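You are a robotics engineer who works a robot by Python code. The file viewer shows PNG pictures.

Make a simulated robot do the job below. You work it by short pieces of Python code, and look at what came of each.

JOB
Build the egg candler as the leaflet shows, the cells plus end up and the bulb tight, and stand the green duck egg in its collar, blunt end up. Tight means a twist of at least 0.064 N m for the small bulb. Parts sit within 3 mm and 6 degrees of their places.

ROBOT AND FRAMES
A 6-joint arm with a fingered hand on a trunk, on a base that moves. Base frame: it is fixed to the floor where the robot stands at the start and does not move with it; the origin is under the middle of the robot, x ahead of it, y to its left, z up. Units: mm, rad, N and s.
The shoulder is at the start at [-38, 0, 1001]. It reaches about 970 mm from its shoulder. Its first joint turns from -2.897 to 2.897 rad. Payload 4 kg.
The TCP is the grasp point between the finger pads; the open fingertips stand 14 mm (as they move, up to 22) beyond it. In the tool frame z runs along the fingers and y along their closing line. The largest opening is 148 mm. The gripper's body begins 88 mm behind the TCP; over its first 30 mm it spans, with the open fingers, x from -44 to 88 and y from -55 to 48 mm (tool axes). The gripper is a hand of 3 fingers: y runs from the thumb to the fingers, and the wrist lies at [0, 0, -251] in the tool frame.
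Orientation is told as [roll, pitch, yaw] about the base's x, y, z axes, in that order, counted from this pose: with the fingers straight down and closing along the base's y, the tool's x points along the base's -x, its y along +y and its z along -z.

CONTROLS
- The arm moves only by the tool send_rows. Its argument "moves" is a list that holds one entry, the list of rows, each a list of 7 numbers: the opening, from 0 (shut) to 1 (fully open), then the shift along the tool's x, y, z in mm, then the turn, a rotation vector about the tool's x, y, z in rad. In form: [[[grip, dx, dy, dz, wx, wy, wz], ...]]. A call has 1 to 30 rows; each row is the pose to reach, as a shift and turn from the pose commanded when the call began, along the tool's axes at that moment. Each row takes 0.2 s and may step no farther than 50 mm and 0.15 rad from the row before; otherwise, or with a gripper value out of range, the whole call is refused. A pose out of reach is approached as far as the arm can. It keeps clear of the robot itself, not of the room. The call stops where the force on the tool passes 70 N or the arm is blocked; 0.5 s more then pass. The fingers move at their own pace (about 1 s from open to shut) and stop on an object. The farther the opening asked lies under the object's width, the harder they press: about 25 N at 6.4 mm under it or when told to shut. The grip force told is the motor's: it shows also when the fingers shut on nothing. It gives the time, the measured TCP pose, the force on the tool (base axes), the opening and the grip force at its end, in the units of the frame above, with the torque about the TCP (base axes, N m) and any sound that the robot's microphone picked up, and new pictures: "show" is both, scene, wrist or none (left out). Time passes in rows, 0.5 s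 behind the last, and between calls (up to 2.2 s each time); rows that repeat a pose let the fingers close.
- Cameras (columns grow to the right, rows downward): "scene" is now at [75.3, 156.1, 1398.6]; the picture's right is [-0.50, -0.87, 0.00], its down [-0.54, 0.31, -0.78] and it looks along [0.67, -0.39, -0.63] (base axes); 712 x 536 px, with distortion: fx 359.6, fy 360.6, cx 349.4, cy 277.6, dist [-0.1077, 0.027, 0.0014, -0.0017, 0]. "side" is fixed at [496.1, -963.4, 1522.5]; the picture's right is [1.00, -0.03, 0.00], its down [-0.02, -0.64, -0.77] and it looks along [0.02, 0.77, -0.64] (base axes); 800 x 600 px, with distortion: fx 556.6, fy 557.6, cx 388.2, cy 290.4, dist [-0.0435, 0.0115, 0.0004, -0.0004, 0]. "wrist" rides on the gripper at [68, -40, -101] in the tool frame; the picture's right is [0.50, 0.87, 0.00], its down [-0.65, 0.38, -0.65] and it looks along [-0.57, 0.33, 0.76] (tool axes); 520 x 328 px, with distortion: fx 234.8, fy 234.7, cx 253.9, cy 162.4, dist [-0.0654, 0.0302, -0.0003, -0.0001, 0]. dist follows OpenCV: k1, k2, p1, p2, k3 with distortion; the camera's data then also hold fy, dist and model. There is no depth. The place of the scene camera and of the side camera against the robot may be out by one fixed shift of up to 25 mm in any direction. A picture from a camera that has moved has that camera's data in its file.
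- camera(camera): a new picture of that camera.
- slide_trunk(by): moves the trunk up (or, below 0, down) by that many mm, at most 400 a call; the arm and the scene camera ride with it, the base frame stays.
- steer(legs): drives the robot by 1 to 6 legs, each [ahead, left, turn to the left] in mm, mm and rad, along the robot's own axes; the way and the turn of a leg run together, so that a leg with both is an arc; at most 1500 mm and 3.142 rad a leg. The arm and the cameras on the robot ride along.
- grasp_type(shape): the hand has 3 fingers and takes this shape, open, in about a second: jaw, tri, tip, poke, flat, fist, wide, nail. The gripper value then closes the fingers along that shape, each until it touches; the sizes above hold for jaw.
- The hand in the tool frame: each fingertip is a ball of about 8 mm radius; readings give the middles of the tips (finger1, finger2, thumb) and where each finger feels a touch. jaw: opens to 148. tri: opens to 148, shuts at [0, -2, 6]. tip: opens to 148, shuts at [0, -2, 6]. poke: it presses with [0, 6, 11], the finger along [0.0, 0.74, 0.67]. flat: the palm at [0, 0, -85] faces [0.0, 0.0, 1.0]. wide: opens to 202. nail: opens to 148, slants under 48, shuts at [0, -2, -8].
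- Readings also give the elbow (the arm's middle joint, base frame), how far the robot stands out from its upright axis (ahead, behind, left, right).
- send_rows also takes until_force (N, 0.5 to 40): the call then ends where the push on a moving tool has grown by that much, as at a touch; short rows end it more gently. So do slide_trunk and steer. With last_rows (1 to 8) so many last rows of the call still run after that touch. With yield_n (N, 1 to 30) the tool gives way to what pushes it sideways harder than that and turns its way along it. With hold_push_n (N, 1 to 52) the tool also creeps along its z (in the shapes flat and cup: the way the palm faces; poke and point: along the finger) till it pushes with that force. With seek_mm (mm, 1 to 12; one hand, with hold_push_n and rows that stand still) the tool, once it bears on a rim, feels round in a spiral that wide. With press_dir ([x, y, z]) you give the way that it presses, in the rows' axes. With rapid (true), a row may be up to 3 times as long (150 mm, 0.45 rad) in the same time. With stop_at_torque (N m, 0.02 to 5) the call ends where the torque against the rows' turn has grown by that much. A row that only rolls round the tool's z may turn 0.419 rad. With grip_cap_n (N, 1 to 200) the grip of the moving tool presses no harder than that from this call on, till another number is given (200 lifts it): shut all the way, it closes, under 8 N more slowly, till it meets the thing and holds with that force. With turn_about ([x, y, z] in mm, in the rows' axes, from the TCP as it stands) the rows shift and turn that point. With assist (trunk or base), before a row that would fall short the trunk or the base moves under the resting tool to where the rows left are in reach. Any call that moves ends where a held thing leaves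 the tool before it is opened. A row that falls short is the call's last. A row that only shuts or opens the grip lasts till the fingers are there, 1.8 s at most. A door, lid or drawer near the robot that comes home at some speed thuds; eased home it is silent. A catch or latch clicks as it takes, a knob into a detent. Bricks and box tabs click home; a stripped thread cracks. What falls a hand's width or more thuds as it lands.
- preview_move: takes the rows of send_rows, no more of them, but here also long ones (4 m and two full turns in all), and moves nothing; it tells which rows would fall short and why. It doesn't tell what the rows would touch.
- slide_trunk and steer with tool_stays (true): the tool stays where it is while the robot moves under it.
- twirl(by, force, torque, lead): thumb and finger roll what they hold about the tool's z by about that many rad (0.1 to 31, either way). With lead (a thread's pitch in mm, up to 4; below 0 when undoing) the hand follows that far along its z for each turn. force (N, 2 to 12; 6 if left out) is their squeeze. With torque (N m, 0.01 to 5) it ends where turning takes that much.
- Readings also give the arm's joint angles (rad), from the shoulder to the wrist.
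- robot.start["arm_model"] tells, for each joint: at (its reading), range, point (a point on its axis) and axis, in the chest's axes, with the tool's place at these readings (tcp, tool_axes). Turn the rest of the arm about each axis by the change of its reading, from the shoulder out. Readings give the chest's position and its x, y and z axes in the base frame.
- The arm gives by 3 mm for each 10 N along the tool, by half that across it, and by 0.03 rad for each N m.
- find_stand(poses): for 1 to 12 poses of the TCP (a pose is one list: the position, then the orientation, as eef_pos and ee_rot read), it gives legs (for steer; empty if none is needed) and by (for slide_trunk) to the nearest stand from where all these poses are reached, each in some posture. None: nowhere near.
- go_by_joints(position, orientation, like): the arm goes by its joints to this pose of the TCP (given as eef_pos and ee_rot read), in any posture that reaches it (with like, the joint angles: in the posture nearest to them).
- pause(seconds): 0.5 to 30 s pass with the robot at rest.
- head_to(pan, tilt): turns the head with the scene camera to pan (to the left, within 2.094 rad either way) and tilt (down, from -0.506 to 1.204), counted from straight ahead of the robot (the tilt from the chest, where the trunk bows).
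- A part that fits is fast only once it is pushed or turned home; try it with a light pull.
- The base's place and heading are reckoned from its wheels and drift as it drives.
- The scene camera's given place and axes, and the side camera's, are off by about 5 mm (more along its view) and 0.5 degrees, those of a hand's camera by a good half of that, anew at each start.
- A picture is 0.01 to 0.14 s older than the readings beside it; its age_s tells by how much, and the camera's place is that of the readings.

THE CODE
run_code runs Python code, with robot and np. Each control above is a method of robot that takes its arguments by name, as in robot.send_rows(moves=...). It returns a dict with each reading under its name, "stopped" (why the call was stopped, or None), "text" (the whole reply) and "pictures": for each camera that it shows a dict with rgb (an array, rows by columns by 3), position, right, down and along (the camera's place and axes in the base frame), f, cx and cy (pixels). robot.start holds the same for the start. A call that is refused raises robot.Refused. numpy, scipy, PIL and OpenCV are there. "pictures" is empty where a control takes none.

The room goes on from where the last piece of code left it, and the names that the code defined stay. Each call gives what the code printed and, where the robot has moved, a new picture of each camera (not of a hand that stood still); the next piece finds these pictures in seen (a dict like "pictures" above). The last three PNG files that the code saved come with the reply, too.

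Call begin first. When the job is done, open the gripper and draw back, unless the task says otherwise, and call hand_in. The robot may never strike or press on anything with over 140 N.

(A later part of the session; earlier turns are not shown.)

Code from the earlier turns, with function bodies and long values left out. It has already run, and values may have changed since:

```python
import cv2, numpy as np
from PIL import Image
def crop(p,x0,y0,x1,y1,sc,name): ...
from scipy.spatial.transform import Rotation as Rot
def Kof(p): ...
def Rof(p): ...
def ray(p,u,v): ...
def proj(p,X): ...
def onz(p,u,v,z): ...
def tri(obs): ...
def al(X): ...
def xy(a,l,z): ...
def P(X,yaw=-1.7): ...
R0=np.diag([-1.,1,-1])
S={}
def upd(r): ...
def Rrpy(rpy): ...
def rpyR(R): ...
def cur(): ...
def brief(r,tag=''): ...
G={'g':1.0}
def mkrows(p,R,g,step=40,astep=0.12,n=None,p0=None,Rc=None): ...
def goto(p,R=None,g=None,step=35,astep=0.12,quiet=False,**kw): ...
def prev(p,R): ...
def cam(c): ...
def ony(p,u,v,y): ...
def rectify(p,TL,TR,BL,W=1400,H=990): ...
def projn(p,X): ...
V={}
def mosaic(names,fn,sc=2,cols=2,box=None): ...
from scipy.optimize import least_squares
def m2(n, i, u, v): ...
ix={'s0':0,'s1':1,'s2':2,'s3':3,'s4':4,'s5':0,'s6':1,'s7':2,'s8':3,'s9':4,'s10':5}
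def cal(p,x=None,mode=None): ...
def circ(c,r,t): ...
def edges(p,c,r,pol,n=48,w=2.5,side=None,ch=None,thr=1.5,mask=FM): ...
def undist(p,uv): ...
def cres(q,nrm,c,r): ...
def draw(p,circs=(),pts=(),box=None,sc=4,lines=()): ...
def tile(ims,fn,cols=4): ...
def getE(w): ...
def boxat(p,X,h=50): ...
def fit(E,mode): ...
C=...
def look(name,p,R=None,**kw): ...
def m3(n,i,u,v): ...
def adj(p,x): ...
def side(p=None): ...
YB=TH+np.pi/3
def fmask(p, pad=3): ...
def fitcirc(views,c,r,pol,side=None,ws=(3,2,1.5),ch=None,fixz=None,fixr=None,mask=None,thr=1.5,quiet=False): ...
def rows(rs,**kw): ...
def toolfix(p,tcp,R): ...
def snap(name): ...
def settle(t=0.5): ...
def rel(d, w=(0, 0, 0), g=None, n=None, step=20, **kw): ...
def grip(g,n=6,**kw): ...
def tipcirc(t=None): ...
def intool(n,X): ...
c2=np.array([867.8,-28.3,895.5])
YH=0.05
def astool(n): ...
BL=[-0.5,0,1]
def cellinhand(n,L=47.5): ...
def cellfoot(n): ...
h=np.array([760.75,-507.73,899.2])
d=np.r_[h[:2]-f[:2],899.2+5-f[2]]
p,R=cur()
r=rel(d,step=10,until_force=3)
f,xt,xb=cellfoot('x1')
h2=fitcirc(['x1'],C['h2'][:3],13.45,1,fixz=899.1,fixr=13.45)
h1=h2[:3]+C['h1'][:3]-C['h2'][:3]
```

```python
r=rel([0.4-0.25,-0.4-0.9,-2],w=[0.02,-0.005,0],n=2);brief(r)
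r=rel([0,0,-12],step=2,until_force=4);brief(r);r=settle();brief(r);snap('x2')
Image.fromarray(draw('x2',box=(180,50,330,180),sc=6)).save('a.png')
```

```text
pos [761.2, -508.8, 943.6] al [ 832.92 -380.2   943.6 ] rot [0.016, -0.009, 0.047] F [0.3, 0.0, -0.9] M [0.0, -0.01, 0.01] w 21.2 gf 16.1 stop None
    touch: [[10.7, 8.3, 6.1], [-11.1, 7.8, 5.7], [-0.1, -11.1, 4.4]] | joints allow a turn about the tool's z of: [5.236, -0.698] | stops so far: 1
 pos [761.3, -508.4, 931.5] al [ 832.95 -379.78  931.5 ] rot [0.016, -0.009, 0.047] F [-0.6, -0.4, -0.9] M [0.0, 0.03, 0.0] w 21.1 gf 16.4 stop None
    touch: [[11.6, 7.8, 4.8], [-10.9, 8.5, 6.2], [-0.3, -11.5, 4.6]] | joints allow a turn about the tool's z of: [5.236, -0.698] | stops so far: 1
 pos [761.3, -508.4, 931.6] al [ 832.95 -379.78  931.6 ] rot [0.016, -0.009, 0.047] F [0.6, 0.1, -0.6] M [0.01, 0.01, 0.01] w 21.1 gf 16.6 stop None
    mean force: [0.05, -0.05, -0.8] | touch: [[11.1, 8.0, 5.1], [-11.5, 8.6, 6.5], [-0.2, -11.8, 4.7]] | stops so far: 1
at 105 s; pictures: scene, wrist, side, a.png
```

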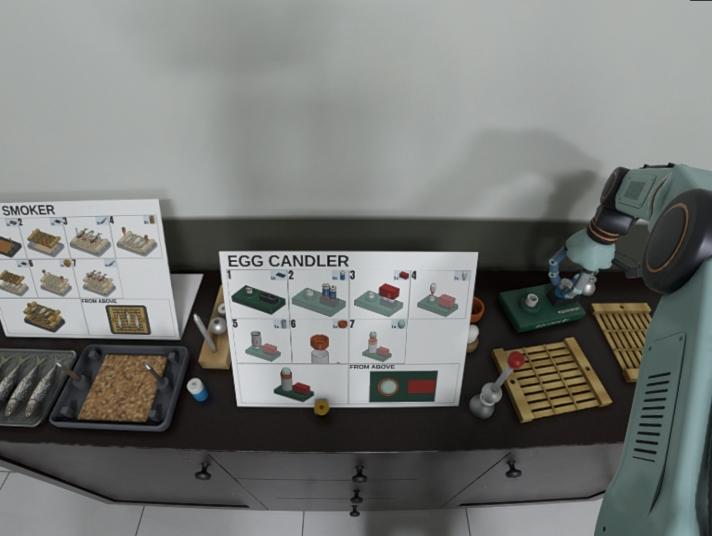

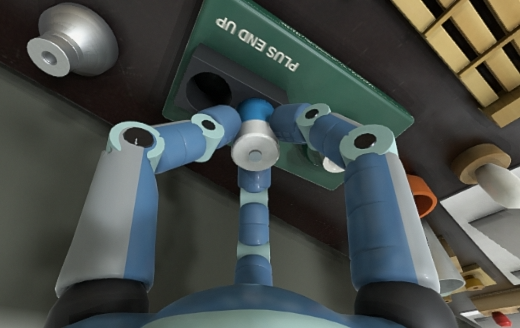

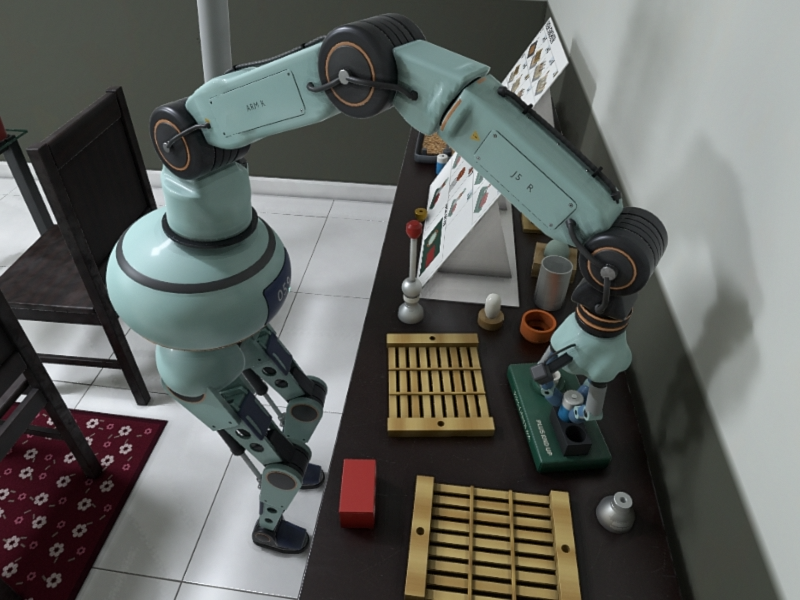

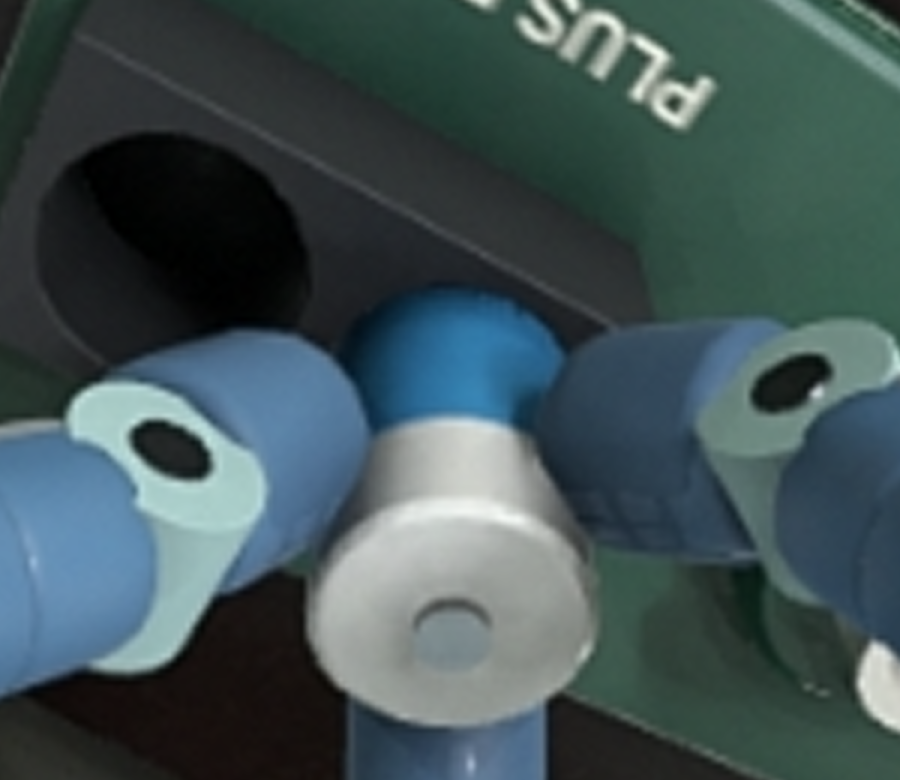

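```python
r=rel([0,0,-18],step=2,until_force=4);brief(r);r=settle();brief(r);snap('x3')
Image.fromarray(draw('x3',box=(180,50,330,180),sc=6)).save('a.png')
```

```text
pos [760.8, -507.0, 915.4] al [ 832.24 -378.48  915.4 ] rot [0.016, -0.009, 0.047] F [0.8, -0.3, 1.0] M [-0.02, -0.02, -0.02] w 21.1 gf 15.9 stop stopped in row 9: the force on the tool changed by as much as was asked; the commanded pose now lies on the row's line, as far along as the tool got
    touch: [[10.9, 8.0, 6.1], [-11.4, 7.3, 6.1], [-0.8, -11.6, 6.1]] | joints allow a turn about the tool's z of: [5.236, -0.698] | stops so far: 1 | stopped in row 9: the force on the tool changed by as much as was asked; the commanded pose now lies on the row's line, as far along as the tool got
 pos [760.8, -507.0, 915.4] al [ 832.24 -378.48  915.4 ] rot [0.016, -0.009, 0.047] F [-0.6, -0.4, 0.6] M [-0.03, -0.03, -0.03] w 21.1 gf 16.1 stop None
    mean force: [0.21, -0.61, 0.31] | touch: [[10.5, 8.1, 6.7], [-11.3, 7.9, 5.9], [0.1, -12.0, 6.2]] | stops so far: 1
at 108 s; pictures: scene, wrist, side, a.png
```

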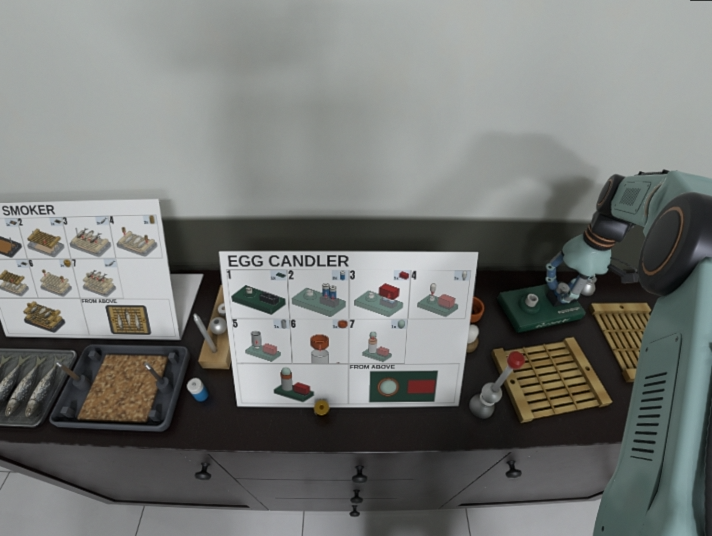

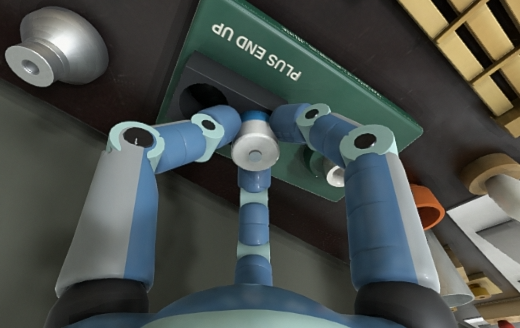

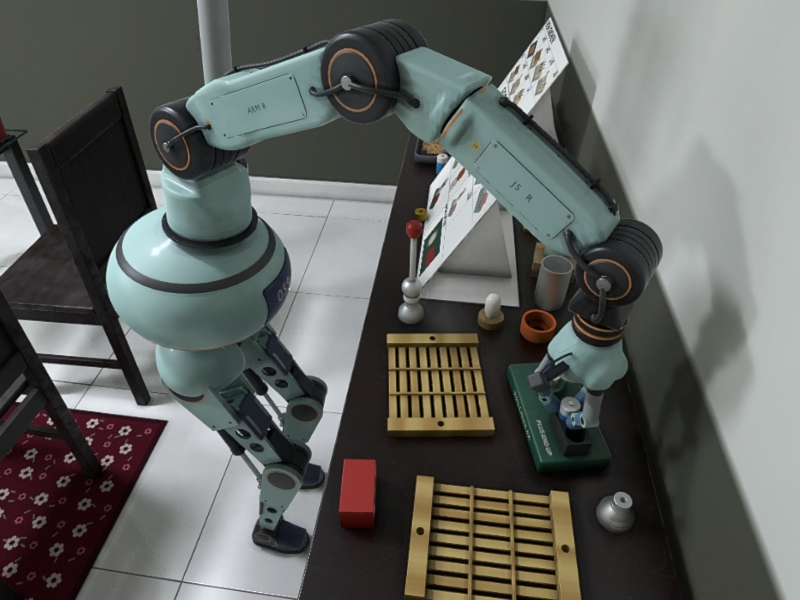

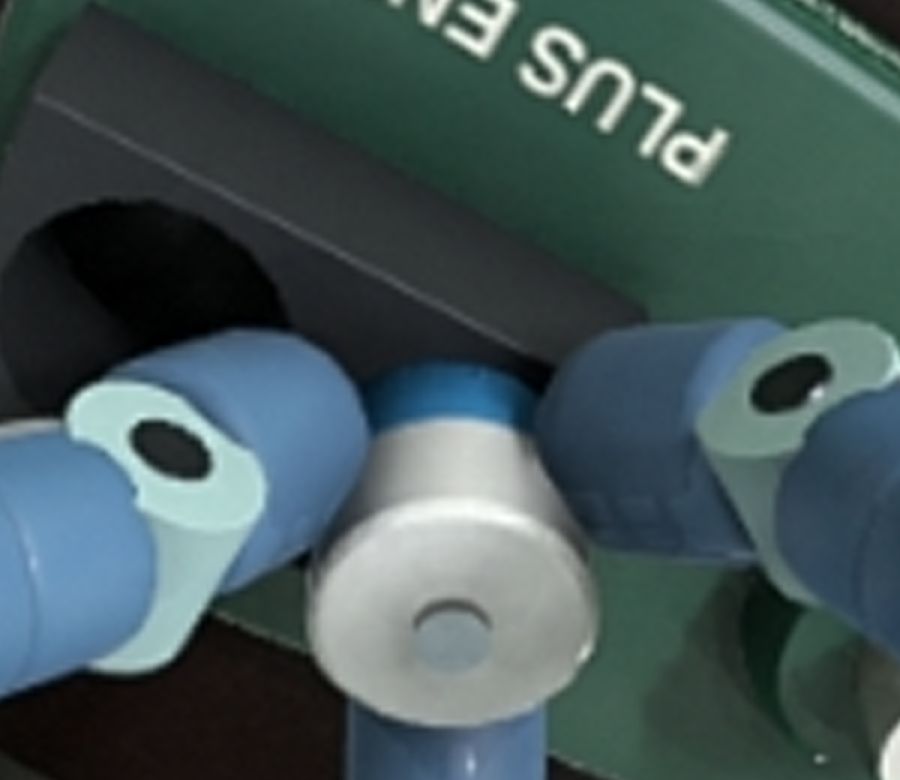

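```python
grip(0.3,n=5)
r=rel([0,0,45],step=12);brief(r)
look('x4',np.r_[C['h1'][:2],965],YH,g=0.7)
x=fitcirc(['x4'],np.r_[C['h1'][:2],919],13,-1,side=('far',1.7),fixr=12.9)
h2=fitcirc(['x4'],C['h2'][:3],13.45,1,fixz=899.1,fixr=13.45)
Image.fromarray(draw('x4',[(x,12.9),(h2,13.45)],box=(160,20,360,160),sc=5)).save('a.png')
for X in [xy(700,-100,1200),xy(700,100,1200),xy(660,300,1200),xy(614,400,1200),xy(614,400,890)]:
    print(al(X),robot.find_stand(poses=[P(X,-0.68)])['text'])
```

```text
pos [760.8, -506.8, 915.4] al [ 832.2  -378.29  915.4 ] rot [0.016, -0.009, 0.047] F [0.6, -0.5, -0.3] M [-0.03, 0.0, 0.02] w 46.3 gf 0.0 stop None
    mean force: [0.08, 0.03, 0.17] | joints allow a turn about the tool's z of: [5.236, -0.698] | stops so far: 1
   tips [[25.7, 15.6, 5.8], [-25.9, 16.7, 5.8], [-0.4, -30.0, 4.8]]
 pos [760.8, -508.4, 961.0] al [ 832.46 -379.86  961.  ] rot [0.016, -0.009, 0.047] F [-0.7, 0.4, 0.6] M [-0.02, 0.01, -0.02] w 46.3 gf 0.1 stop None
    joints allow a turn about the tool's z of: [5.236, -0.698] | stops so far: 1
 pos [763.1, -508.0, 965.8] al [ 834.67 -379.1   965.8 ] rot [0.003, 0.0, 0.05] F [-0.3, -0.3, -0.9] M [0.0, -0.06, -0.01] w 98.4 gf 0.1 stop None
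    joints allow a turn about the tool's z of: [5.236, -0.698] | stops so far: 1
circle [ 761.39 -507.59  920.19   12.9 ] al [ 832.91 -378.97  920.19] med 0.09 38
circle [ 763.48 -540.15  899.1    13.45] al [ 840.19 -410.78  899.1 ] med 0.09 38
[ 700. -100. 1200.] legs: []
by: 0.0
[ 700.  100. 1200.] legs: []
by: 0.0
[ 660.  300. 1200.] legs: [[-75.0, 300.0, 0.0]]
by: 0.0
[ 614.  400. 1200.] legs: [[-75.0, 300.0, 0.0]]
by: 0.0
[614. 400. 890.] legs: [[-75.0, 150.0, 0.0]]
by: 0.0
at 113 s; pictures: scene, wrist, side, a.png
```

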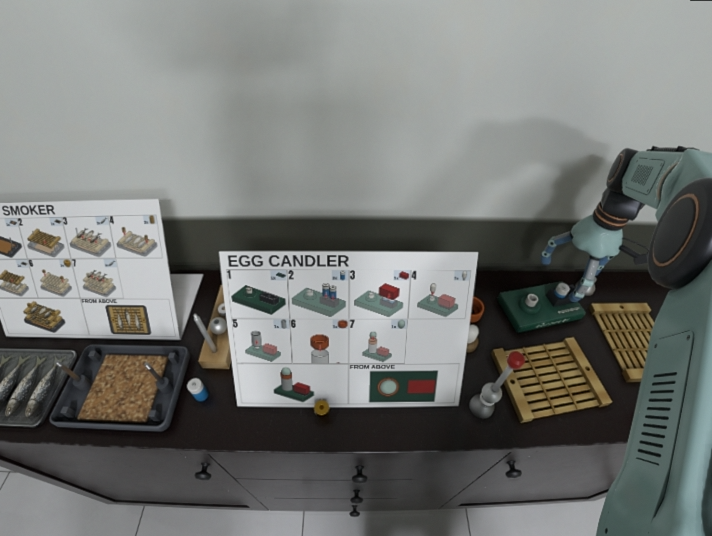

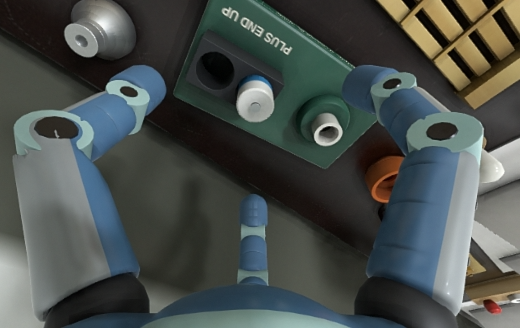

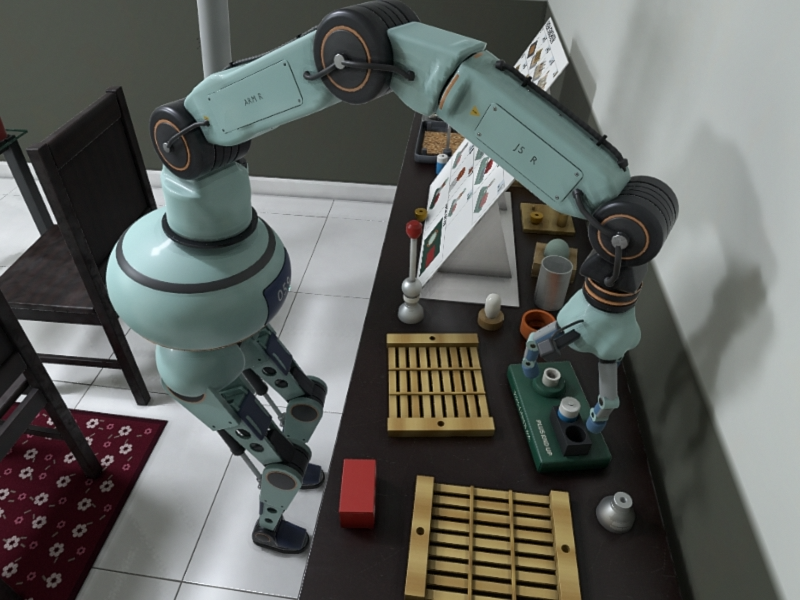

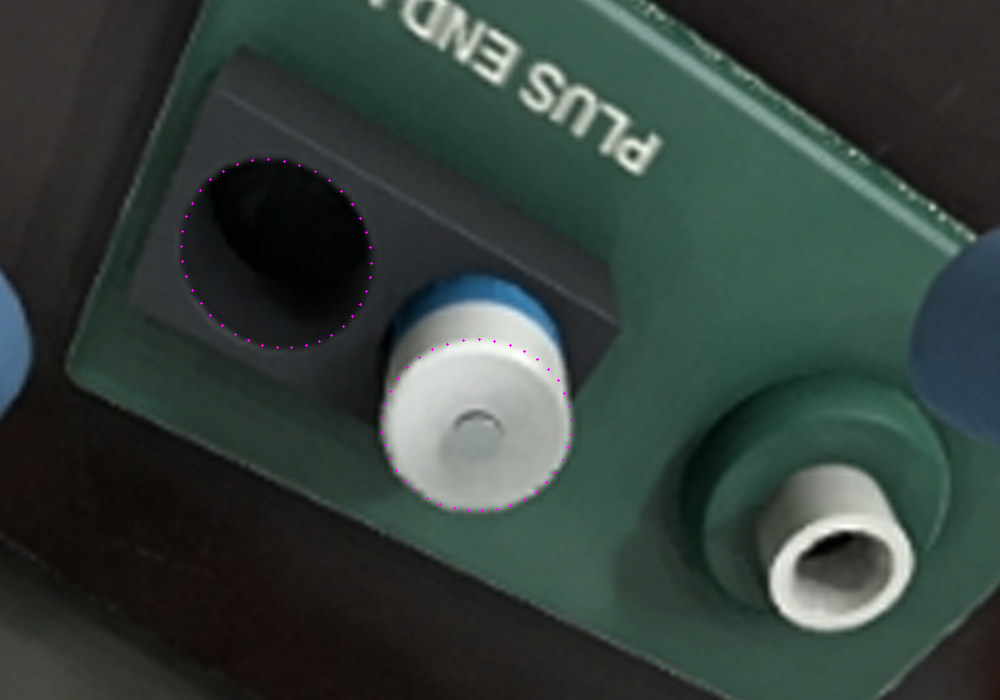

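```python
goto(xy(800,-370,1150),YH,g=0.6)
goto(xy(620,-250,1190),-0.68)
HOME=np.array(S['robot x, y, heading']);print(HOME,al([*HOME[:2],0]))
r=upd(robot.steer(legs=[[-40,0,0],[0,420,0]]));print(r['text'])
```

```text
pos [729.9, -491.7, 1149.1] al [ 799.28 -368.33 1149.1 ] rot [0.001, -0.002, 0.05] F [-0.5, 0.2, 0.9] M [0.02, 0.0, 0.0] w 88.0 gf 0.0 stop None
    joints allow a turn about the tool's z of: [5.236, -0.698] | stops so far: 1
 pos [573.2, -346.7, 1190.8] al [ 621.36 -250.33 1190.8 ] rot [-0.002, 0.0, -0.681] F [0.3, -0.1, 0.3] M [0.04, -0.02, -0.01] w 87.9 gf 0.0 stop None
    joints allow a turn about the tool's z of: [4.363, -1.396] | stops so far: 1
[ 242.   -127.2    -0.17] [259.26 -86.76   0.  ]
time_s: 120.7
eef_pos: [600.5, 68.3, 1190.5]
ee_rot: [-0.002, 0.003, -0.675]
wrist_force: [-0.9, -0.3, 0.0]
moment: [0.02, 0.01, -0.03]
width: 87.9
gripper_force: 0.0
shape: jaw
fingertips: [[44.7, 25.9, 5.5], [-45.4, 25.8, 5.7], [0.4, -52.7, 5.6]]
joint angles: [0.438, 0.0, 0.0, 1.794, 0.047, 1.253, -1.503]
elbow: [322.7, 261.4, 1514.3]
trunk travel left (down, up): [-294.0, 23.0]
robot x, y, heading: [264.8, 285.1, -0.155]
stands out: [442.0, 261.0, 333.0, 260.0]
chest position: [221.9, 293.1, 1148.4]
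chest axes: [[0.9819, -0.1554, -0.1082], [0.1564, 0.9877, 0.0008], [0.1067, -0.0177, 0.9941]]
head pan, tilt: [0.0, 0.848]
stops so far: 1
at 121 s; pictures: scene, wrist, side
```

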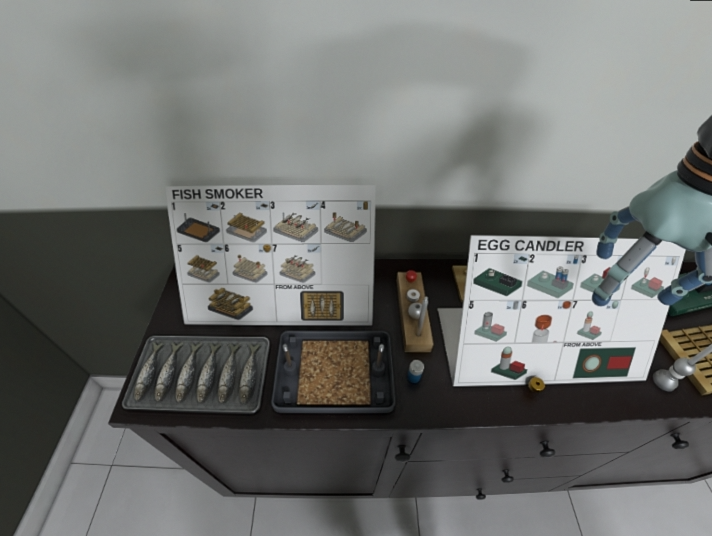

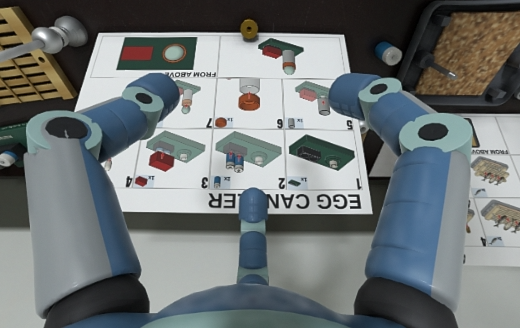

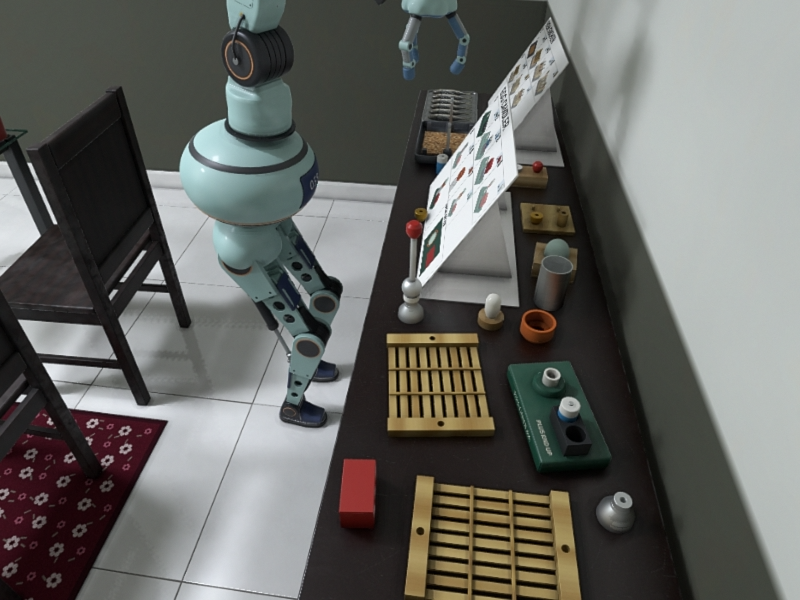

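```python
look('l0',xy(560,100,1060),-0.68,g=1.0)
Image.fromarray(rectify(cal('l0'),xy(745,322,1110),xy(745,-98,1110),xy(592,322,852))).save('b.png')
goto(xy(560,300,1100),-0.68,g=0.6)
look('y0',xy(600,400,1060),-0.68)
mosaic(['l0','y0'],'a.png',sc=1.5)
```

```text
pos [568.8, 11.2, 1061.1] al [ 559.65  102.24 1061.1 ] rot [0.0, 0.005, -0.675] F [0.9, -0.5, -1.0] M [0.02, 0.01, 0.02] w 147.9 gf 0.0 stop None
    joints allow a turn about the tool's z of: [4.712, -1.222] | stops so far: 1
 pos [602.4, 205.0, 1101.6] al [ 561.75  298.92 1101.6 ] rot [0.003, -0.003, -0.688] F [-0.1, -0.1, -0.3] M [0.05, 0.02, 0.02] w 89.1 gf 0.1 stop None
    joints allow a turn about the tool's z of: [4.014, -1.745] | stops so far: 1
 pos [656.8, 297.9, 1057.4] al [ 600.55  399.34 1057.4 ] rot [-0.003, -0.001, -0.682] F [-0.1, 0.3, 0.4] M [0.03, -0.01, 0.02] w 88.6 gf 0.0 stop None
    joints allow a turn about the tool's z of: [3.84, -2.094] | stops so far: 1
at 126 s; pictures: scene, wrist, side, b.png, a.png
```

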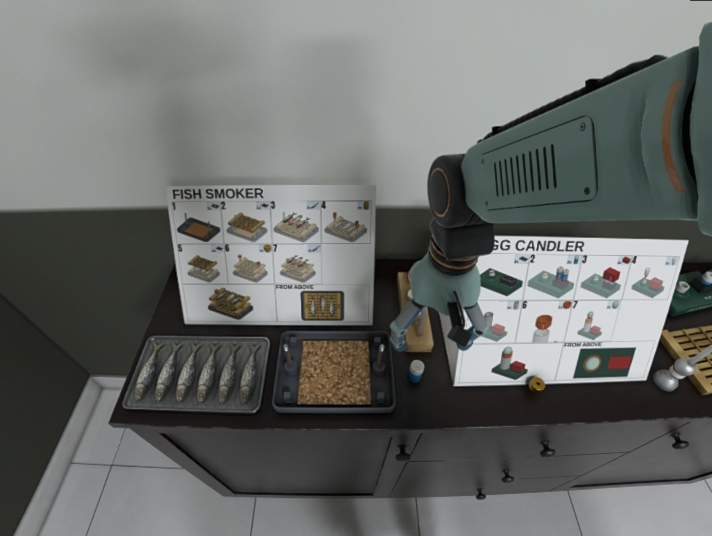

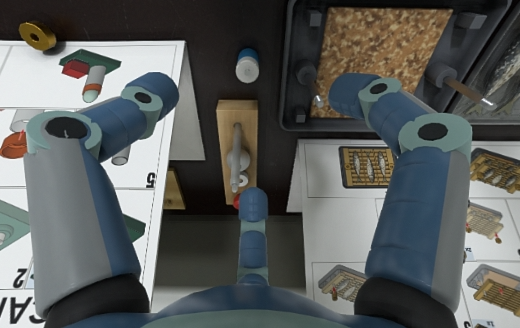

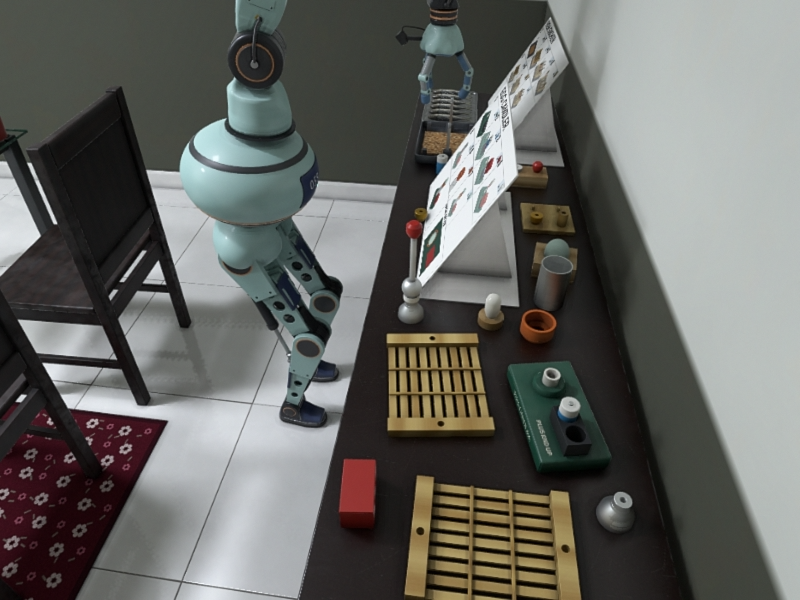

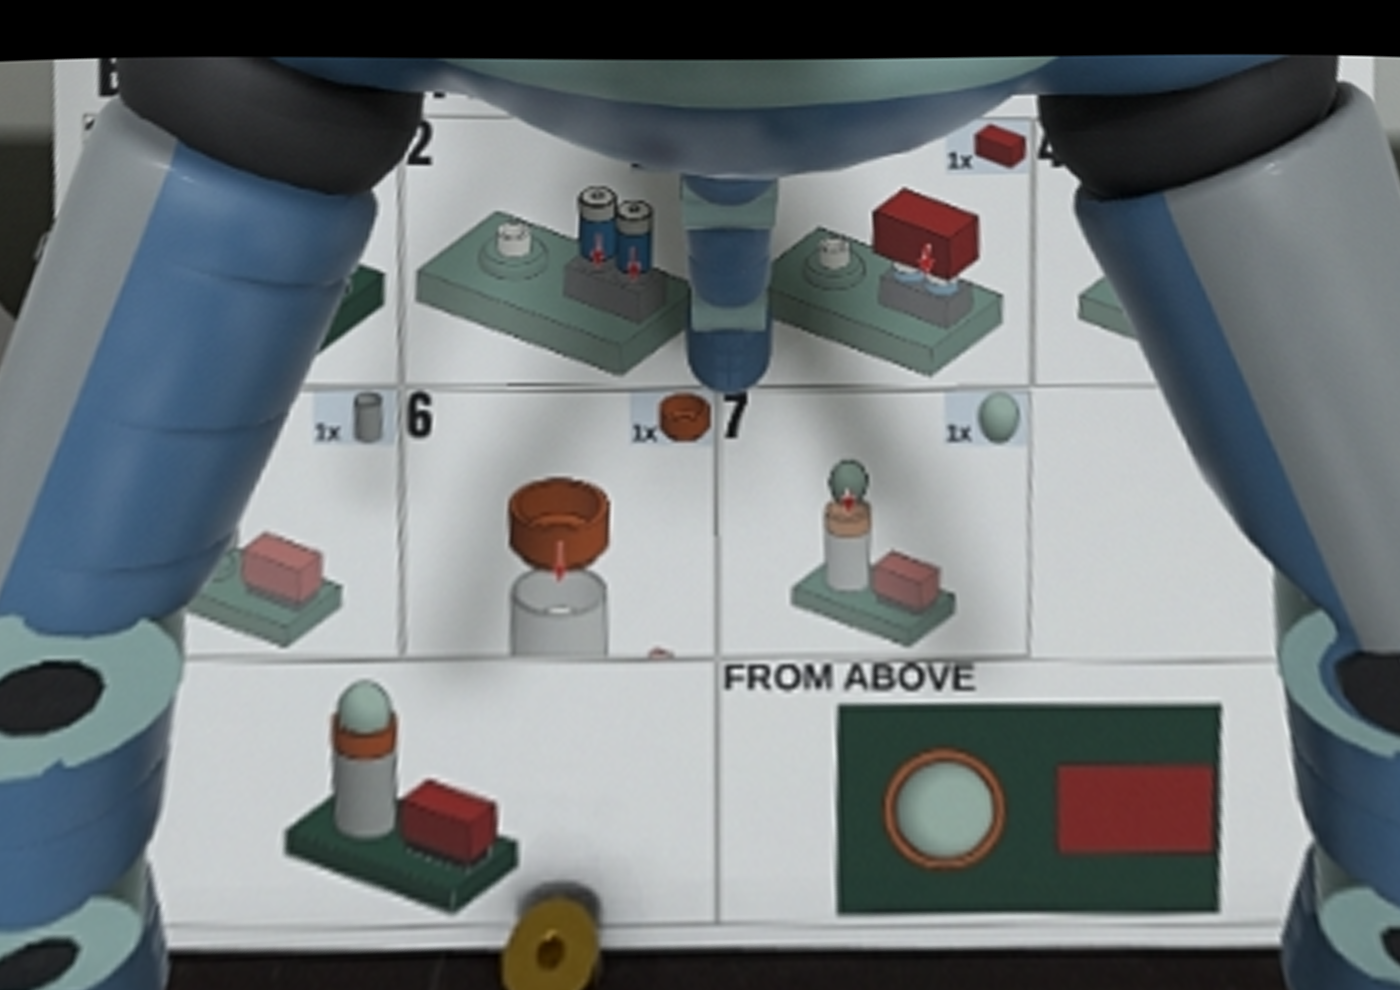

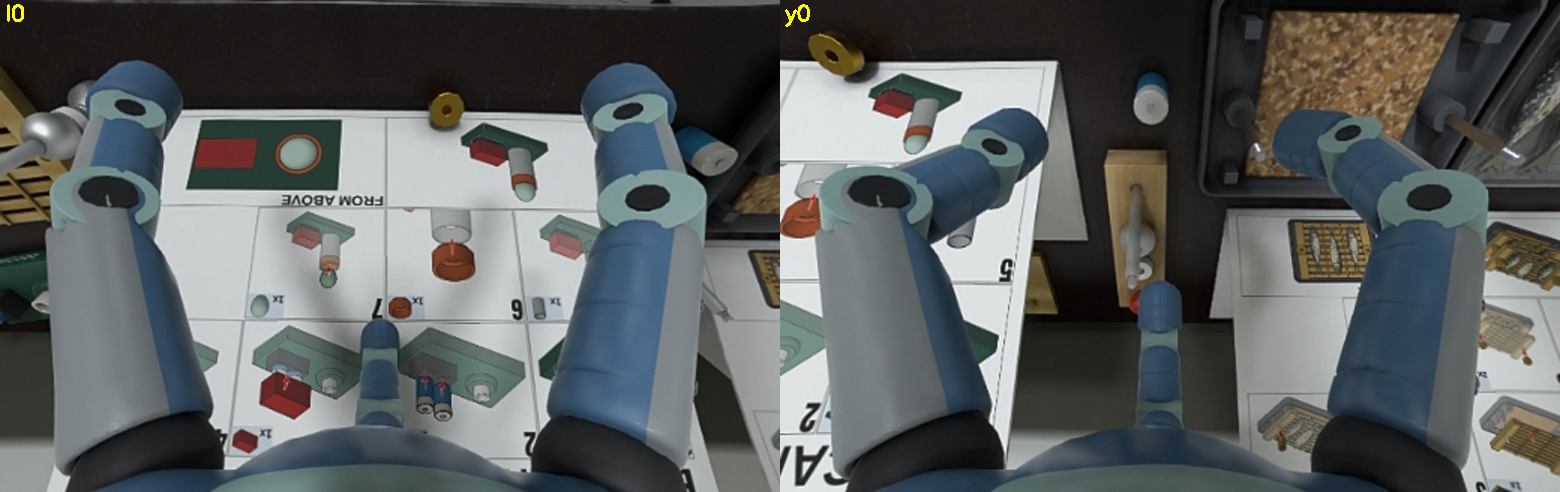

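```python
print(al(onz(cal('y0'),247,70,895)))
look('y1',xy(560,395,1020),-0.68,g=0.9)
look('y2',xy(610,385,1020),-0.68,g=0.9)
mosaic(['y0','y1','y2'],'a.png',sc=1.5)
```

```text
[617.4  392.39 895.  ]
 pos [614.7, 300.5, 1021.5] al [ 558.58  395.15 1021.5 ] rot [-0.001, 0.002, -0.68] F [0.3, 0.4, 0.5] M [0.0, -0.02, 0.03] w 131.8 gf 0.0 stop None
    joints allow a turn about the tool's z of: [3.84, -2.094] | stops so far: 1
 pos [664.0, 281.5, 1020.0] al [ 610.29  384.3  1020.  ] rot [0.001, 0.002, -0.68] F [-0.4, -0.7, -0.5] M [0.01, -0.01, -0.01] w 133.0 gf 0.1 stop None
    joints allow a turn about the tool's z of: [3.84, -2.094] | stops so far: 1
at 129 s; pictures: scene, wrist, side, a.png
```

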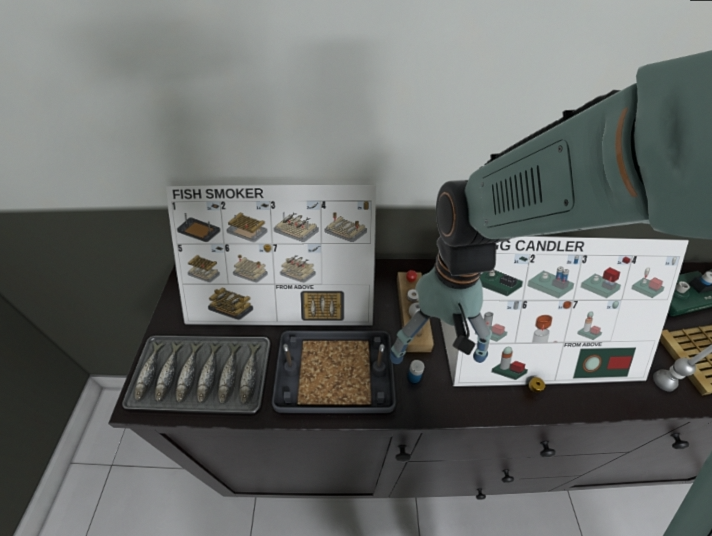

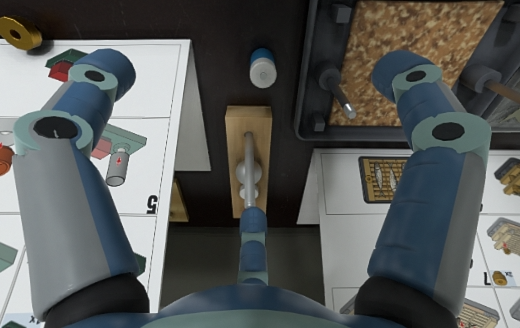

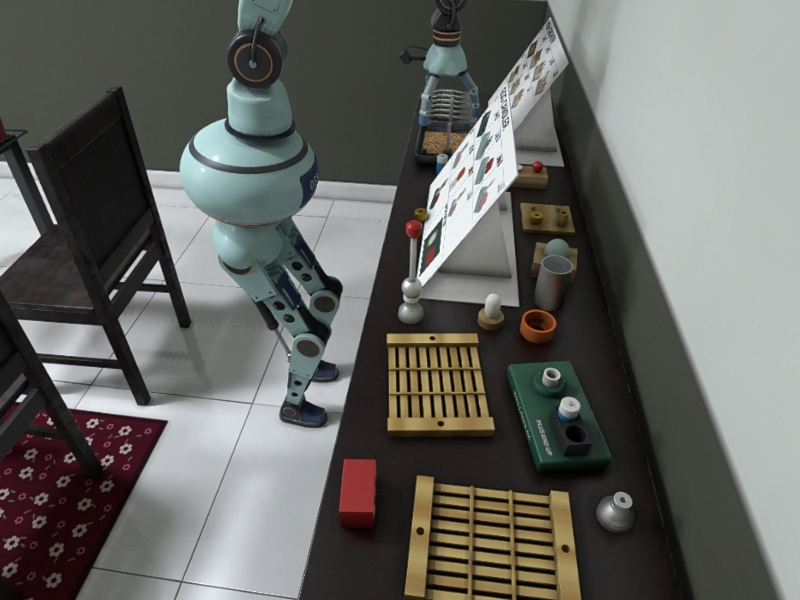

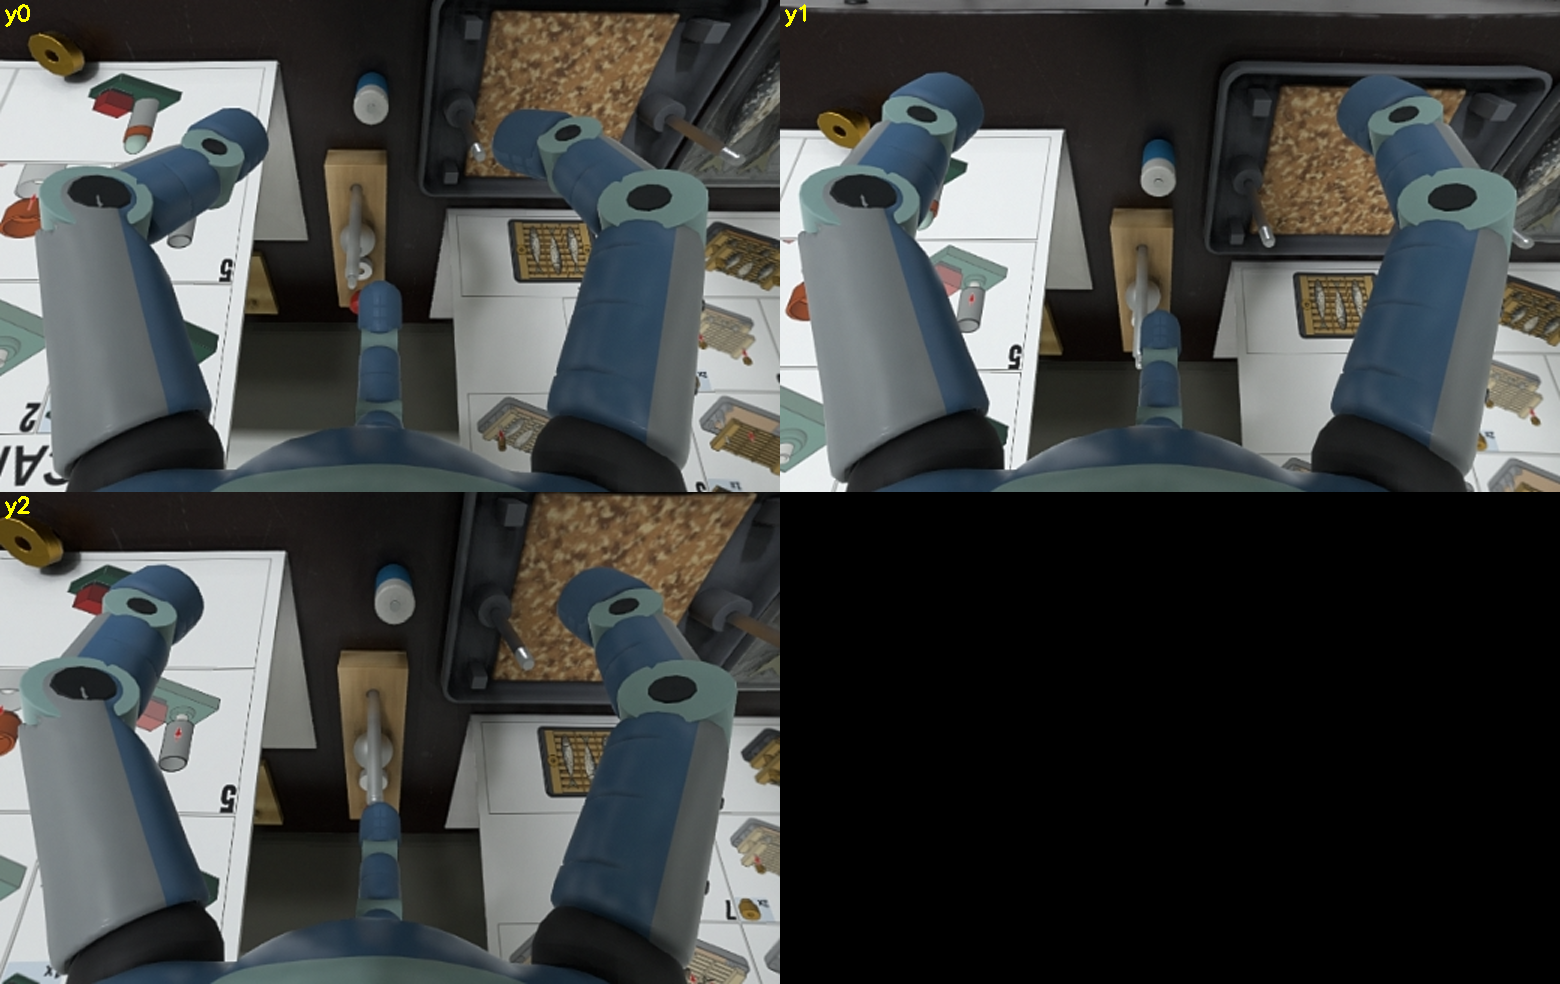

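```python
ix.update(y0=0,y1=1,y2=2)
def T3(**o):
    X,e=tri([m3(n,ix[n],*uv) for n,uv in o.items()]);print(X,al(X),e);return X
c1=T3(y0=(371,106),y1=(1159,180),y2=(395,605))
T3(y0=(352,287),y1=(1138,367));print('rod foot',al(onz(*m3('y2',2,373,693),875)),al(onz(*m3('y1',1,1141,247),875)))
T3(y0=(480,158),y1=(1270,243),y2=(528,665))
print('leaf corner',al(onz(*m3('y2',2,286,551),851)),al(onz(*m3('y2',2,316,748),851)))
print('tray edge',al(onz(*m3('y2',2,452,600),880)))
c1=fitcirc(['y0','y1','y2'],c1,12.9,-1,side=('far',1.7),fixr=12.9,fixz=895)
# knuckle: outer joint discs seen in the wrist picture, g=0.35
for n,uv in [('g35',((1378-780)/1.5,201/1.5)),('g18',(560/1.5,(700-492)/1.5))]:
    o,d=ray(cal(astool(n)),*uv);nrm=np.array([0.5,0.866,0]) # plane of finger1 in (-x,y) axes
    t=-(o@nrm+9)/(d@nrm);X=o+t*d;print(n,X,np.hypot(*X[:2]))
```

```text
[675.56 288.7  887.85] [620.54 393.26 887.85] [0.85 0.6  0.36]
[762.39 261.23 991.6 ] [710.66 380.07 991.6 ] [0.35 0.35]
rod foot [700.52 378.32 875.  ] [699.75 377.51 875.  ]
[697.62 358.93 948.69] [631.06 466.12 948.69] [1.26 0.63 0.65]
leaf corner [596.09 316.74 851.  ] [786.74 317.58 851.  ]
tray edge [619.63 432.95 880.  ]
circle [672.82 288.59 895.    12.9 ] al [617.85 392.72 895.  ] med 0.28 110
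g35 [-54.07  20.83  40.75] 57.944440369739304
g18 [-48.    17.32  38.43] 51.025023384711865
at 129 s; pictures: none, as the robot has not moved
```

```python
Y1=-0.38
goto(np.r_[c1[:2],1020],Y1,g=0.32)
look('y3',np.r_[c1[:2],918],Y1,step=15,until_force=4)
x=fitcirc(['y3'],c1[:3],12.9,-1,side=('far',1.7),fixz=895,ws=(4,3,2));t=intool('y3',x);print(t)
x=fitcirc(['y3'],c1[:3],12.9,-1,side=('far',1.7),fixr=12.9,ws=(4,3,2));print(intool('y3',x))
Image.fromarray(draw('y3',[(x,12.9)],box=(170,50,340,220),sc=4)).save('a.png')
```

```text
pos [673.6, 289.4, 1019.3] al [ 618.5   393.64 1019.3 ] rot [-0.001, -0.001, -0.378] F [0.6, -0.2, 0.6] M [0.02, 0.02, -0.02] w 89.3 gf 0.1 stop None
    joints allow a turn about the tool's z of: [4.189, -1.745] | stops so far: 1
 pos [672.7, 288.3, 917.7] al [617.78 392.41 917.7 ] rot [-0.001, -0.001, -0.379] F [0.3, 0.2, 0.8] M [0.02, -0.03, 0.02] w 47.5 gf 0.0 stop None
    joints allow a turn about the tool's z of: [4.189, -1.745] | stops so far: 1
circle [672.91 288.42 895.    12.77] al [617.97 392.56 895.  ] med 0.04 38
[ 0.01  0.06 22.85]
circle [673.65 288.53 893.78  12.9 ] al [618.68 392.79 893.78] med 0.07 38
[-0.63  0.45 24.07]
at 135 s; pictures: scene, wrist, side, a.png
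```

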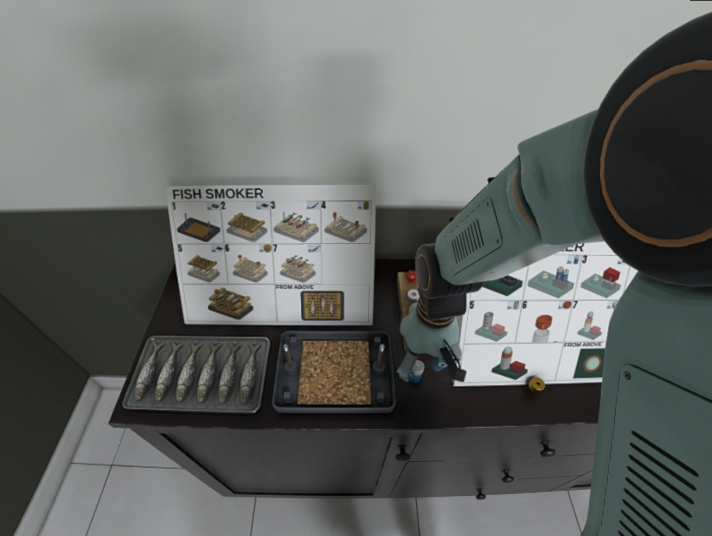

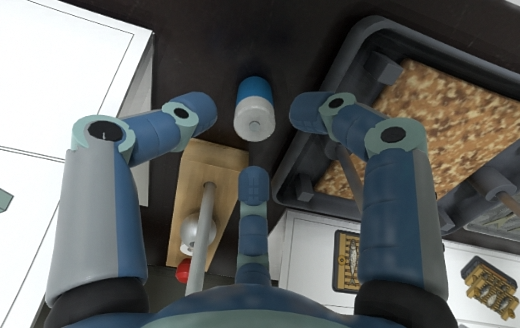

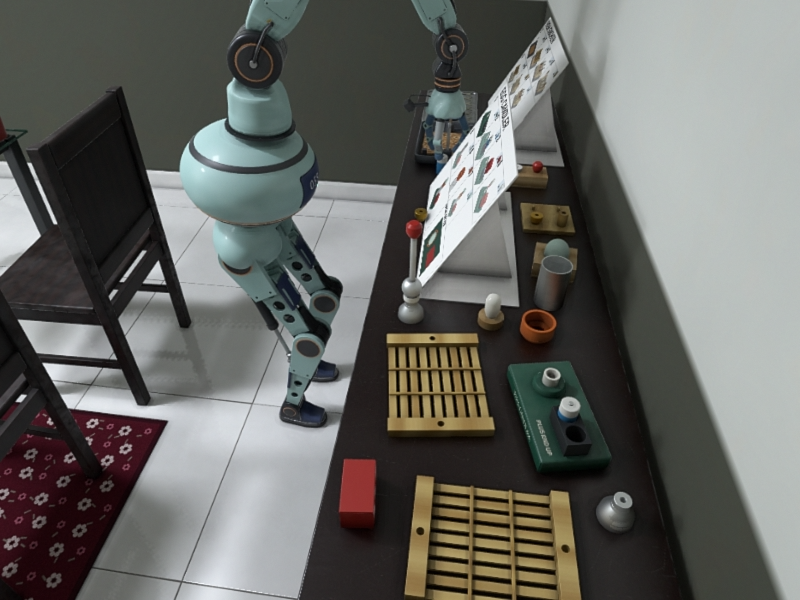

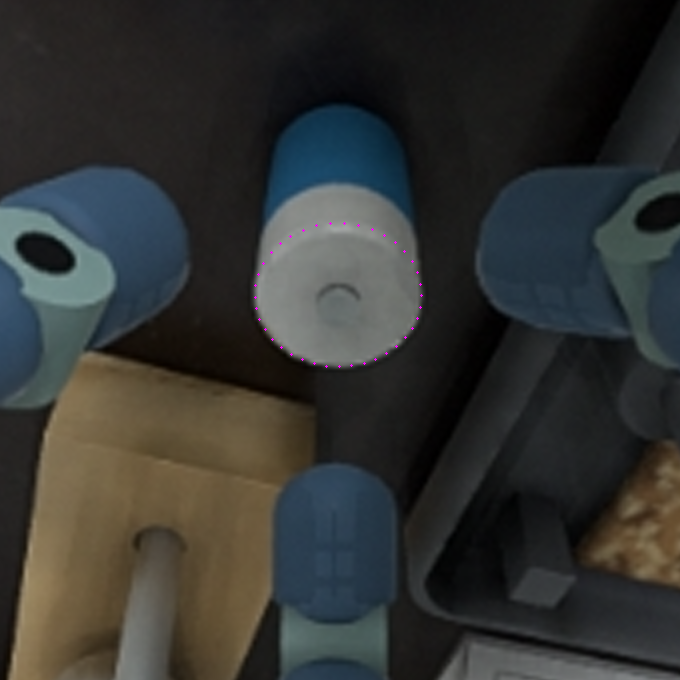

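```python
r=rows([[G['g'],-0.2*(i+1)/4,0.2*(i+1)/4,27*(i+1)/4,0,0,0] for i in range(4)],until_force=4);brief(r);settle();snap('y4')
x=fitcirc(['y4'],c1[:3],12.9,-1,side=('far',1.7),fixr=12.9,ws=(4,3,2));t=intool('y4',x);print(t)
if not r['stopped'] and np.hypot(*t[:2])<1.5:
    grip(0,n=8,grip_cap_n=5);grip(0,n=4,grip_cap_n=16)
    r=rel([0,0,16],step=8);brief(r);r=settle(1.0);brief(r);snap('y5');print(cellinhand('y5',44.7))
```

```text
pos [671.6, 289.1, 890.0] al [616.57 393.02 890.  ] rot [-0.001, -0.001, -0.379] F [-0.9, 0.2, 0.6] M [-0.01, 0.02, -0.02] w 47.5 gf 0.0 stop None
    joints allow a turn about the tool's z of: [4.189, -1.745] | stops so far: 1
circle [672.12 288.35 894.64  12.9 ] al [617.2  392.36 894.64] med 0.06 38
[-0.14 -0.04 -4.27]
 pos [671.6, 289.1, 889.9] al [616.57 393.02 889.9 ] rot [-0.001, -0.001, -0.379] F [0.6, -0.3, 0.3] M [-0.04, 0.01, 0.0] w 22.6 gf 4.4 stop None
    mean force: [0.14, 0.02, 0.13] | touch: [[11.3, 7.0, 5.9], [-10.6, 7.0, 5.3], [-0.4, -13.6, 5.7]] | joints allow a turn about the tool's z of: [4.189, -1.745] | stops so far: 1
   tips [[16.1, 9.0, 6.4], [-15.8, 8.3, 6.2], [0.2, -18.4, 6.0]]
 pos [671.6, 289.1, 889.9] al [616.57 393.02 889.9 ] rot [-0.001, -0.001, -0.379] F [-0.9, -0.8, 0.3] M [0.02, 0.0, 0.03] w 22.6 gf 15.9 stop None
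    mean force: [0.0, 0.0, 0.02] | touch: [[11.6, 6.9, 4.0], [-11.1, 6.5, 4.5], [0.7, -12.4, 4.7]] | joints allow a turn about the tool's z of: [4.189, -1.745] | stops so far: 1
   tips [[15.2, 9.3, 5.1], [-15.8, 8.3, 6.2], [-0.2, -17.9, 5.5]]
 pos [672.8, 287.0, 905.1] al [618.09 391.14 905.1 ] rot [-0.001, -0.001, -0.379] F [0.0, 0.8, -0.4] M [0.02, 0.02, -0.02] w 22.6 gf 15.8 stop None
    touch: [[11.2, 6.9, 5.1], [-12.1, 6.3, 5.2], [-0.1, -10.2, 4.6]] | joints allow a turn about the tool's z of: [4.189, -1.745] | stops so far: 1
 pos [671.0, 288.8, 905.9] al [616.03 392.63 905.9 ] rot [-0.001, -0.001, -0.379] F [1.0, 0.3, 0.0] M [-0.02, 0.01, 0.03] w 22.3 gf 15.3 stop None
    mean force: [0.1, -0.06, -0.41] | touch: [[11.2, 6.8, 5.5], [-12.3, 7.5, 6.2], [0.2, -10.9, 4.0]] | stops so far: 1
(array([-9.15, -8.26, 18.42, 12.9 ]), array([ -7.8 ,  -5.32, -26.28,  12.9 ]))
at 143 s; pictures: scene, wrist, side
```

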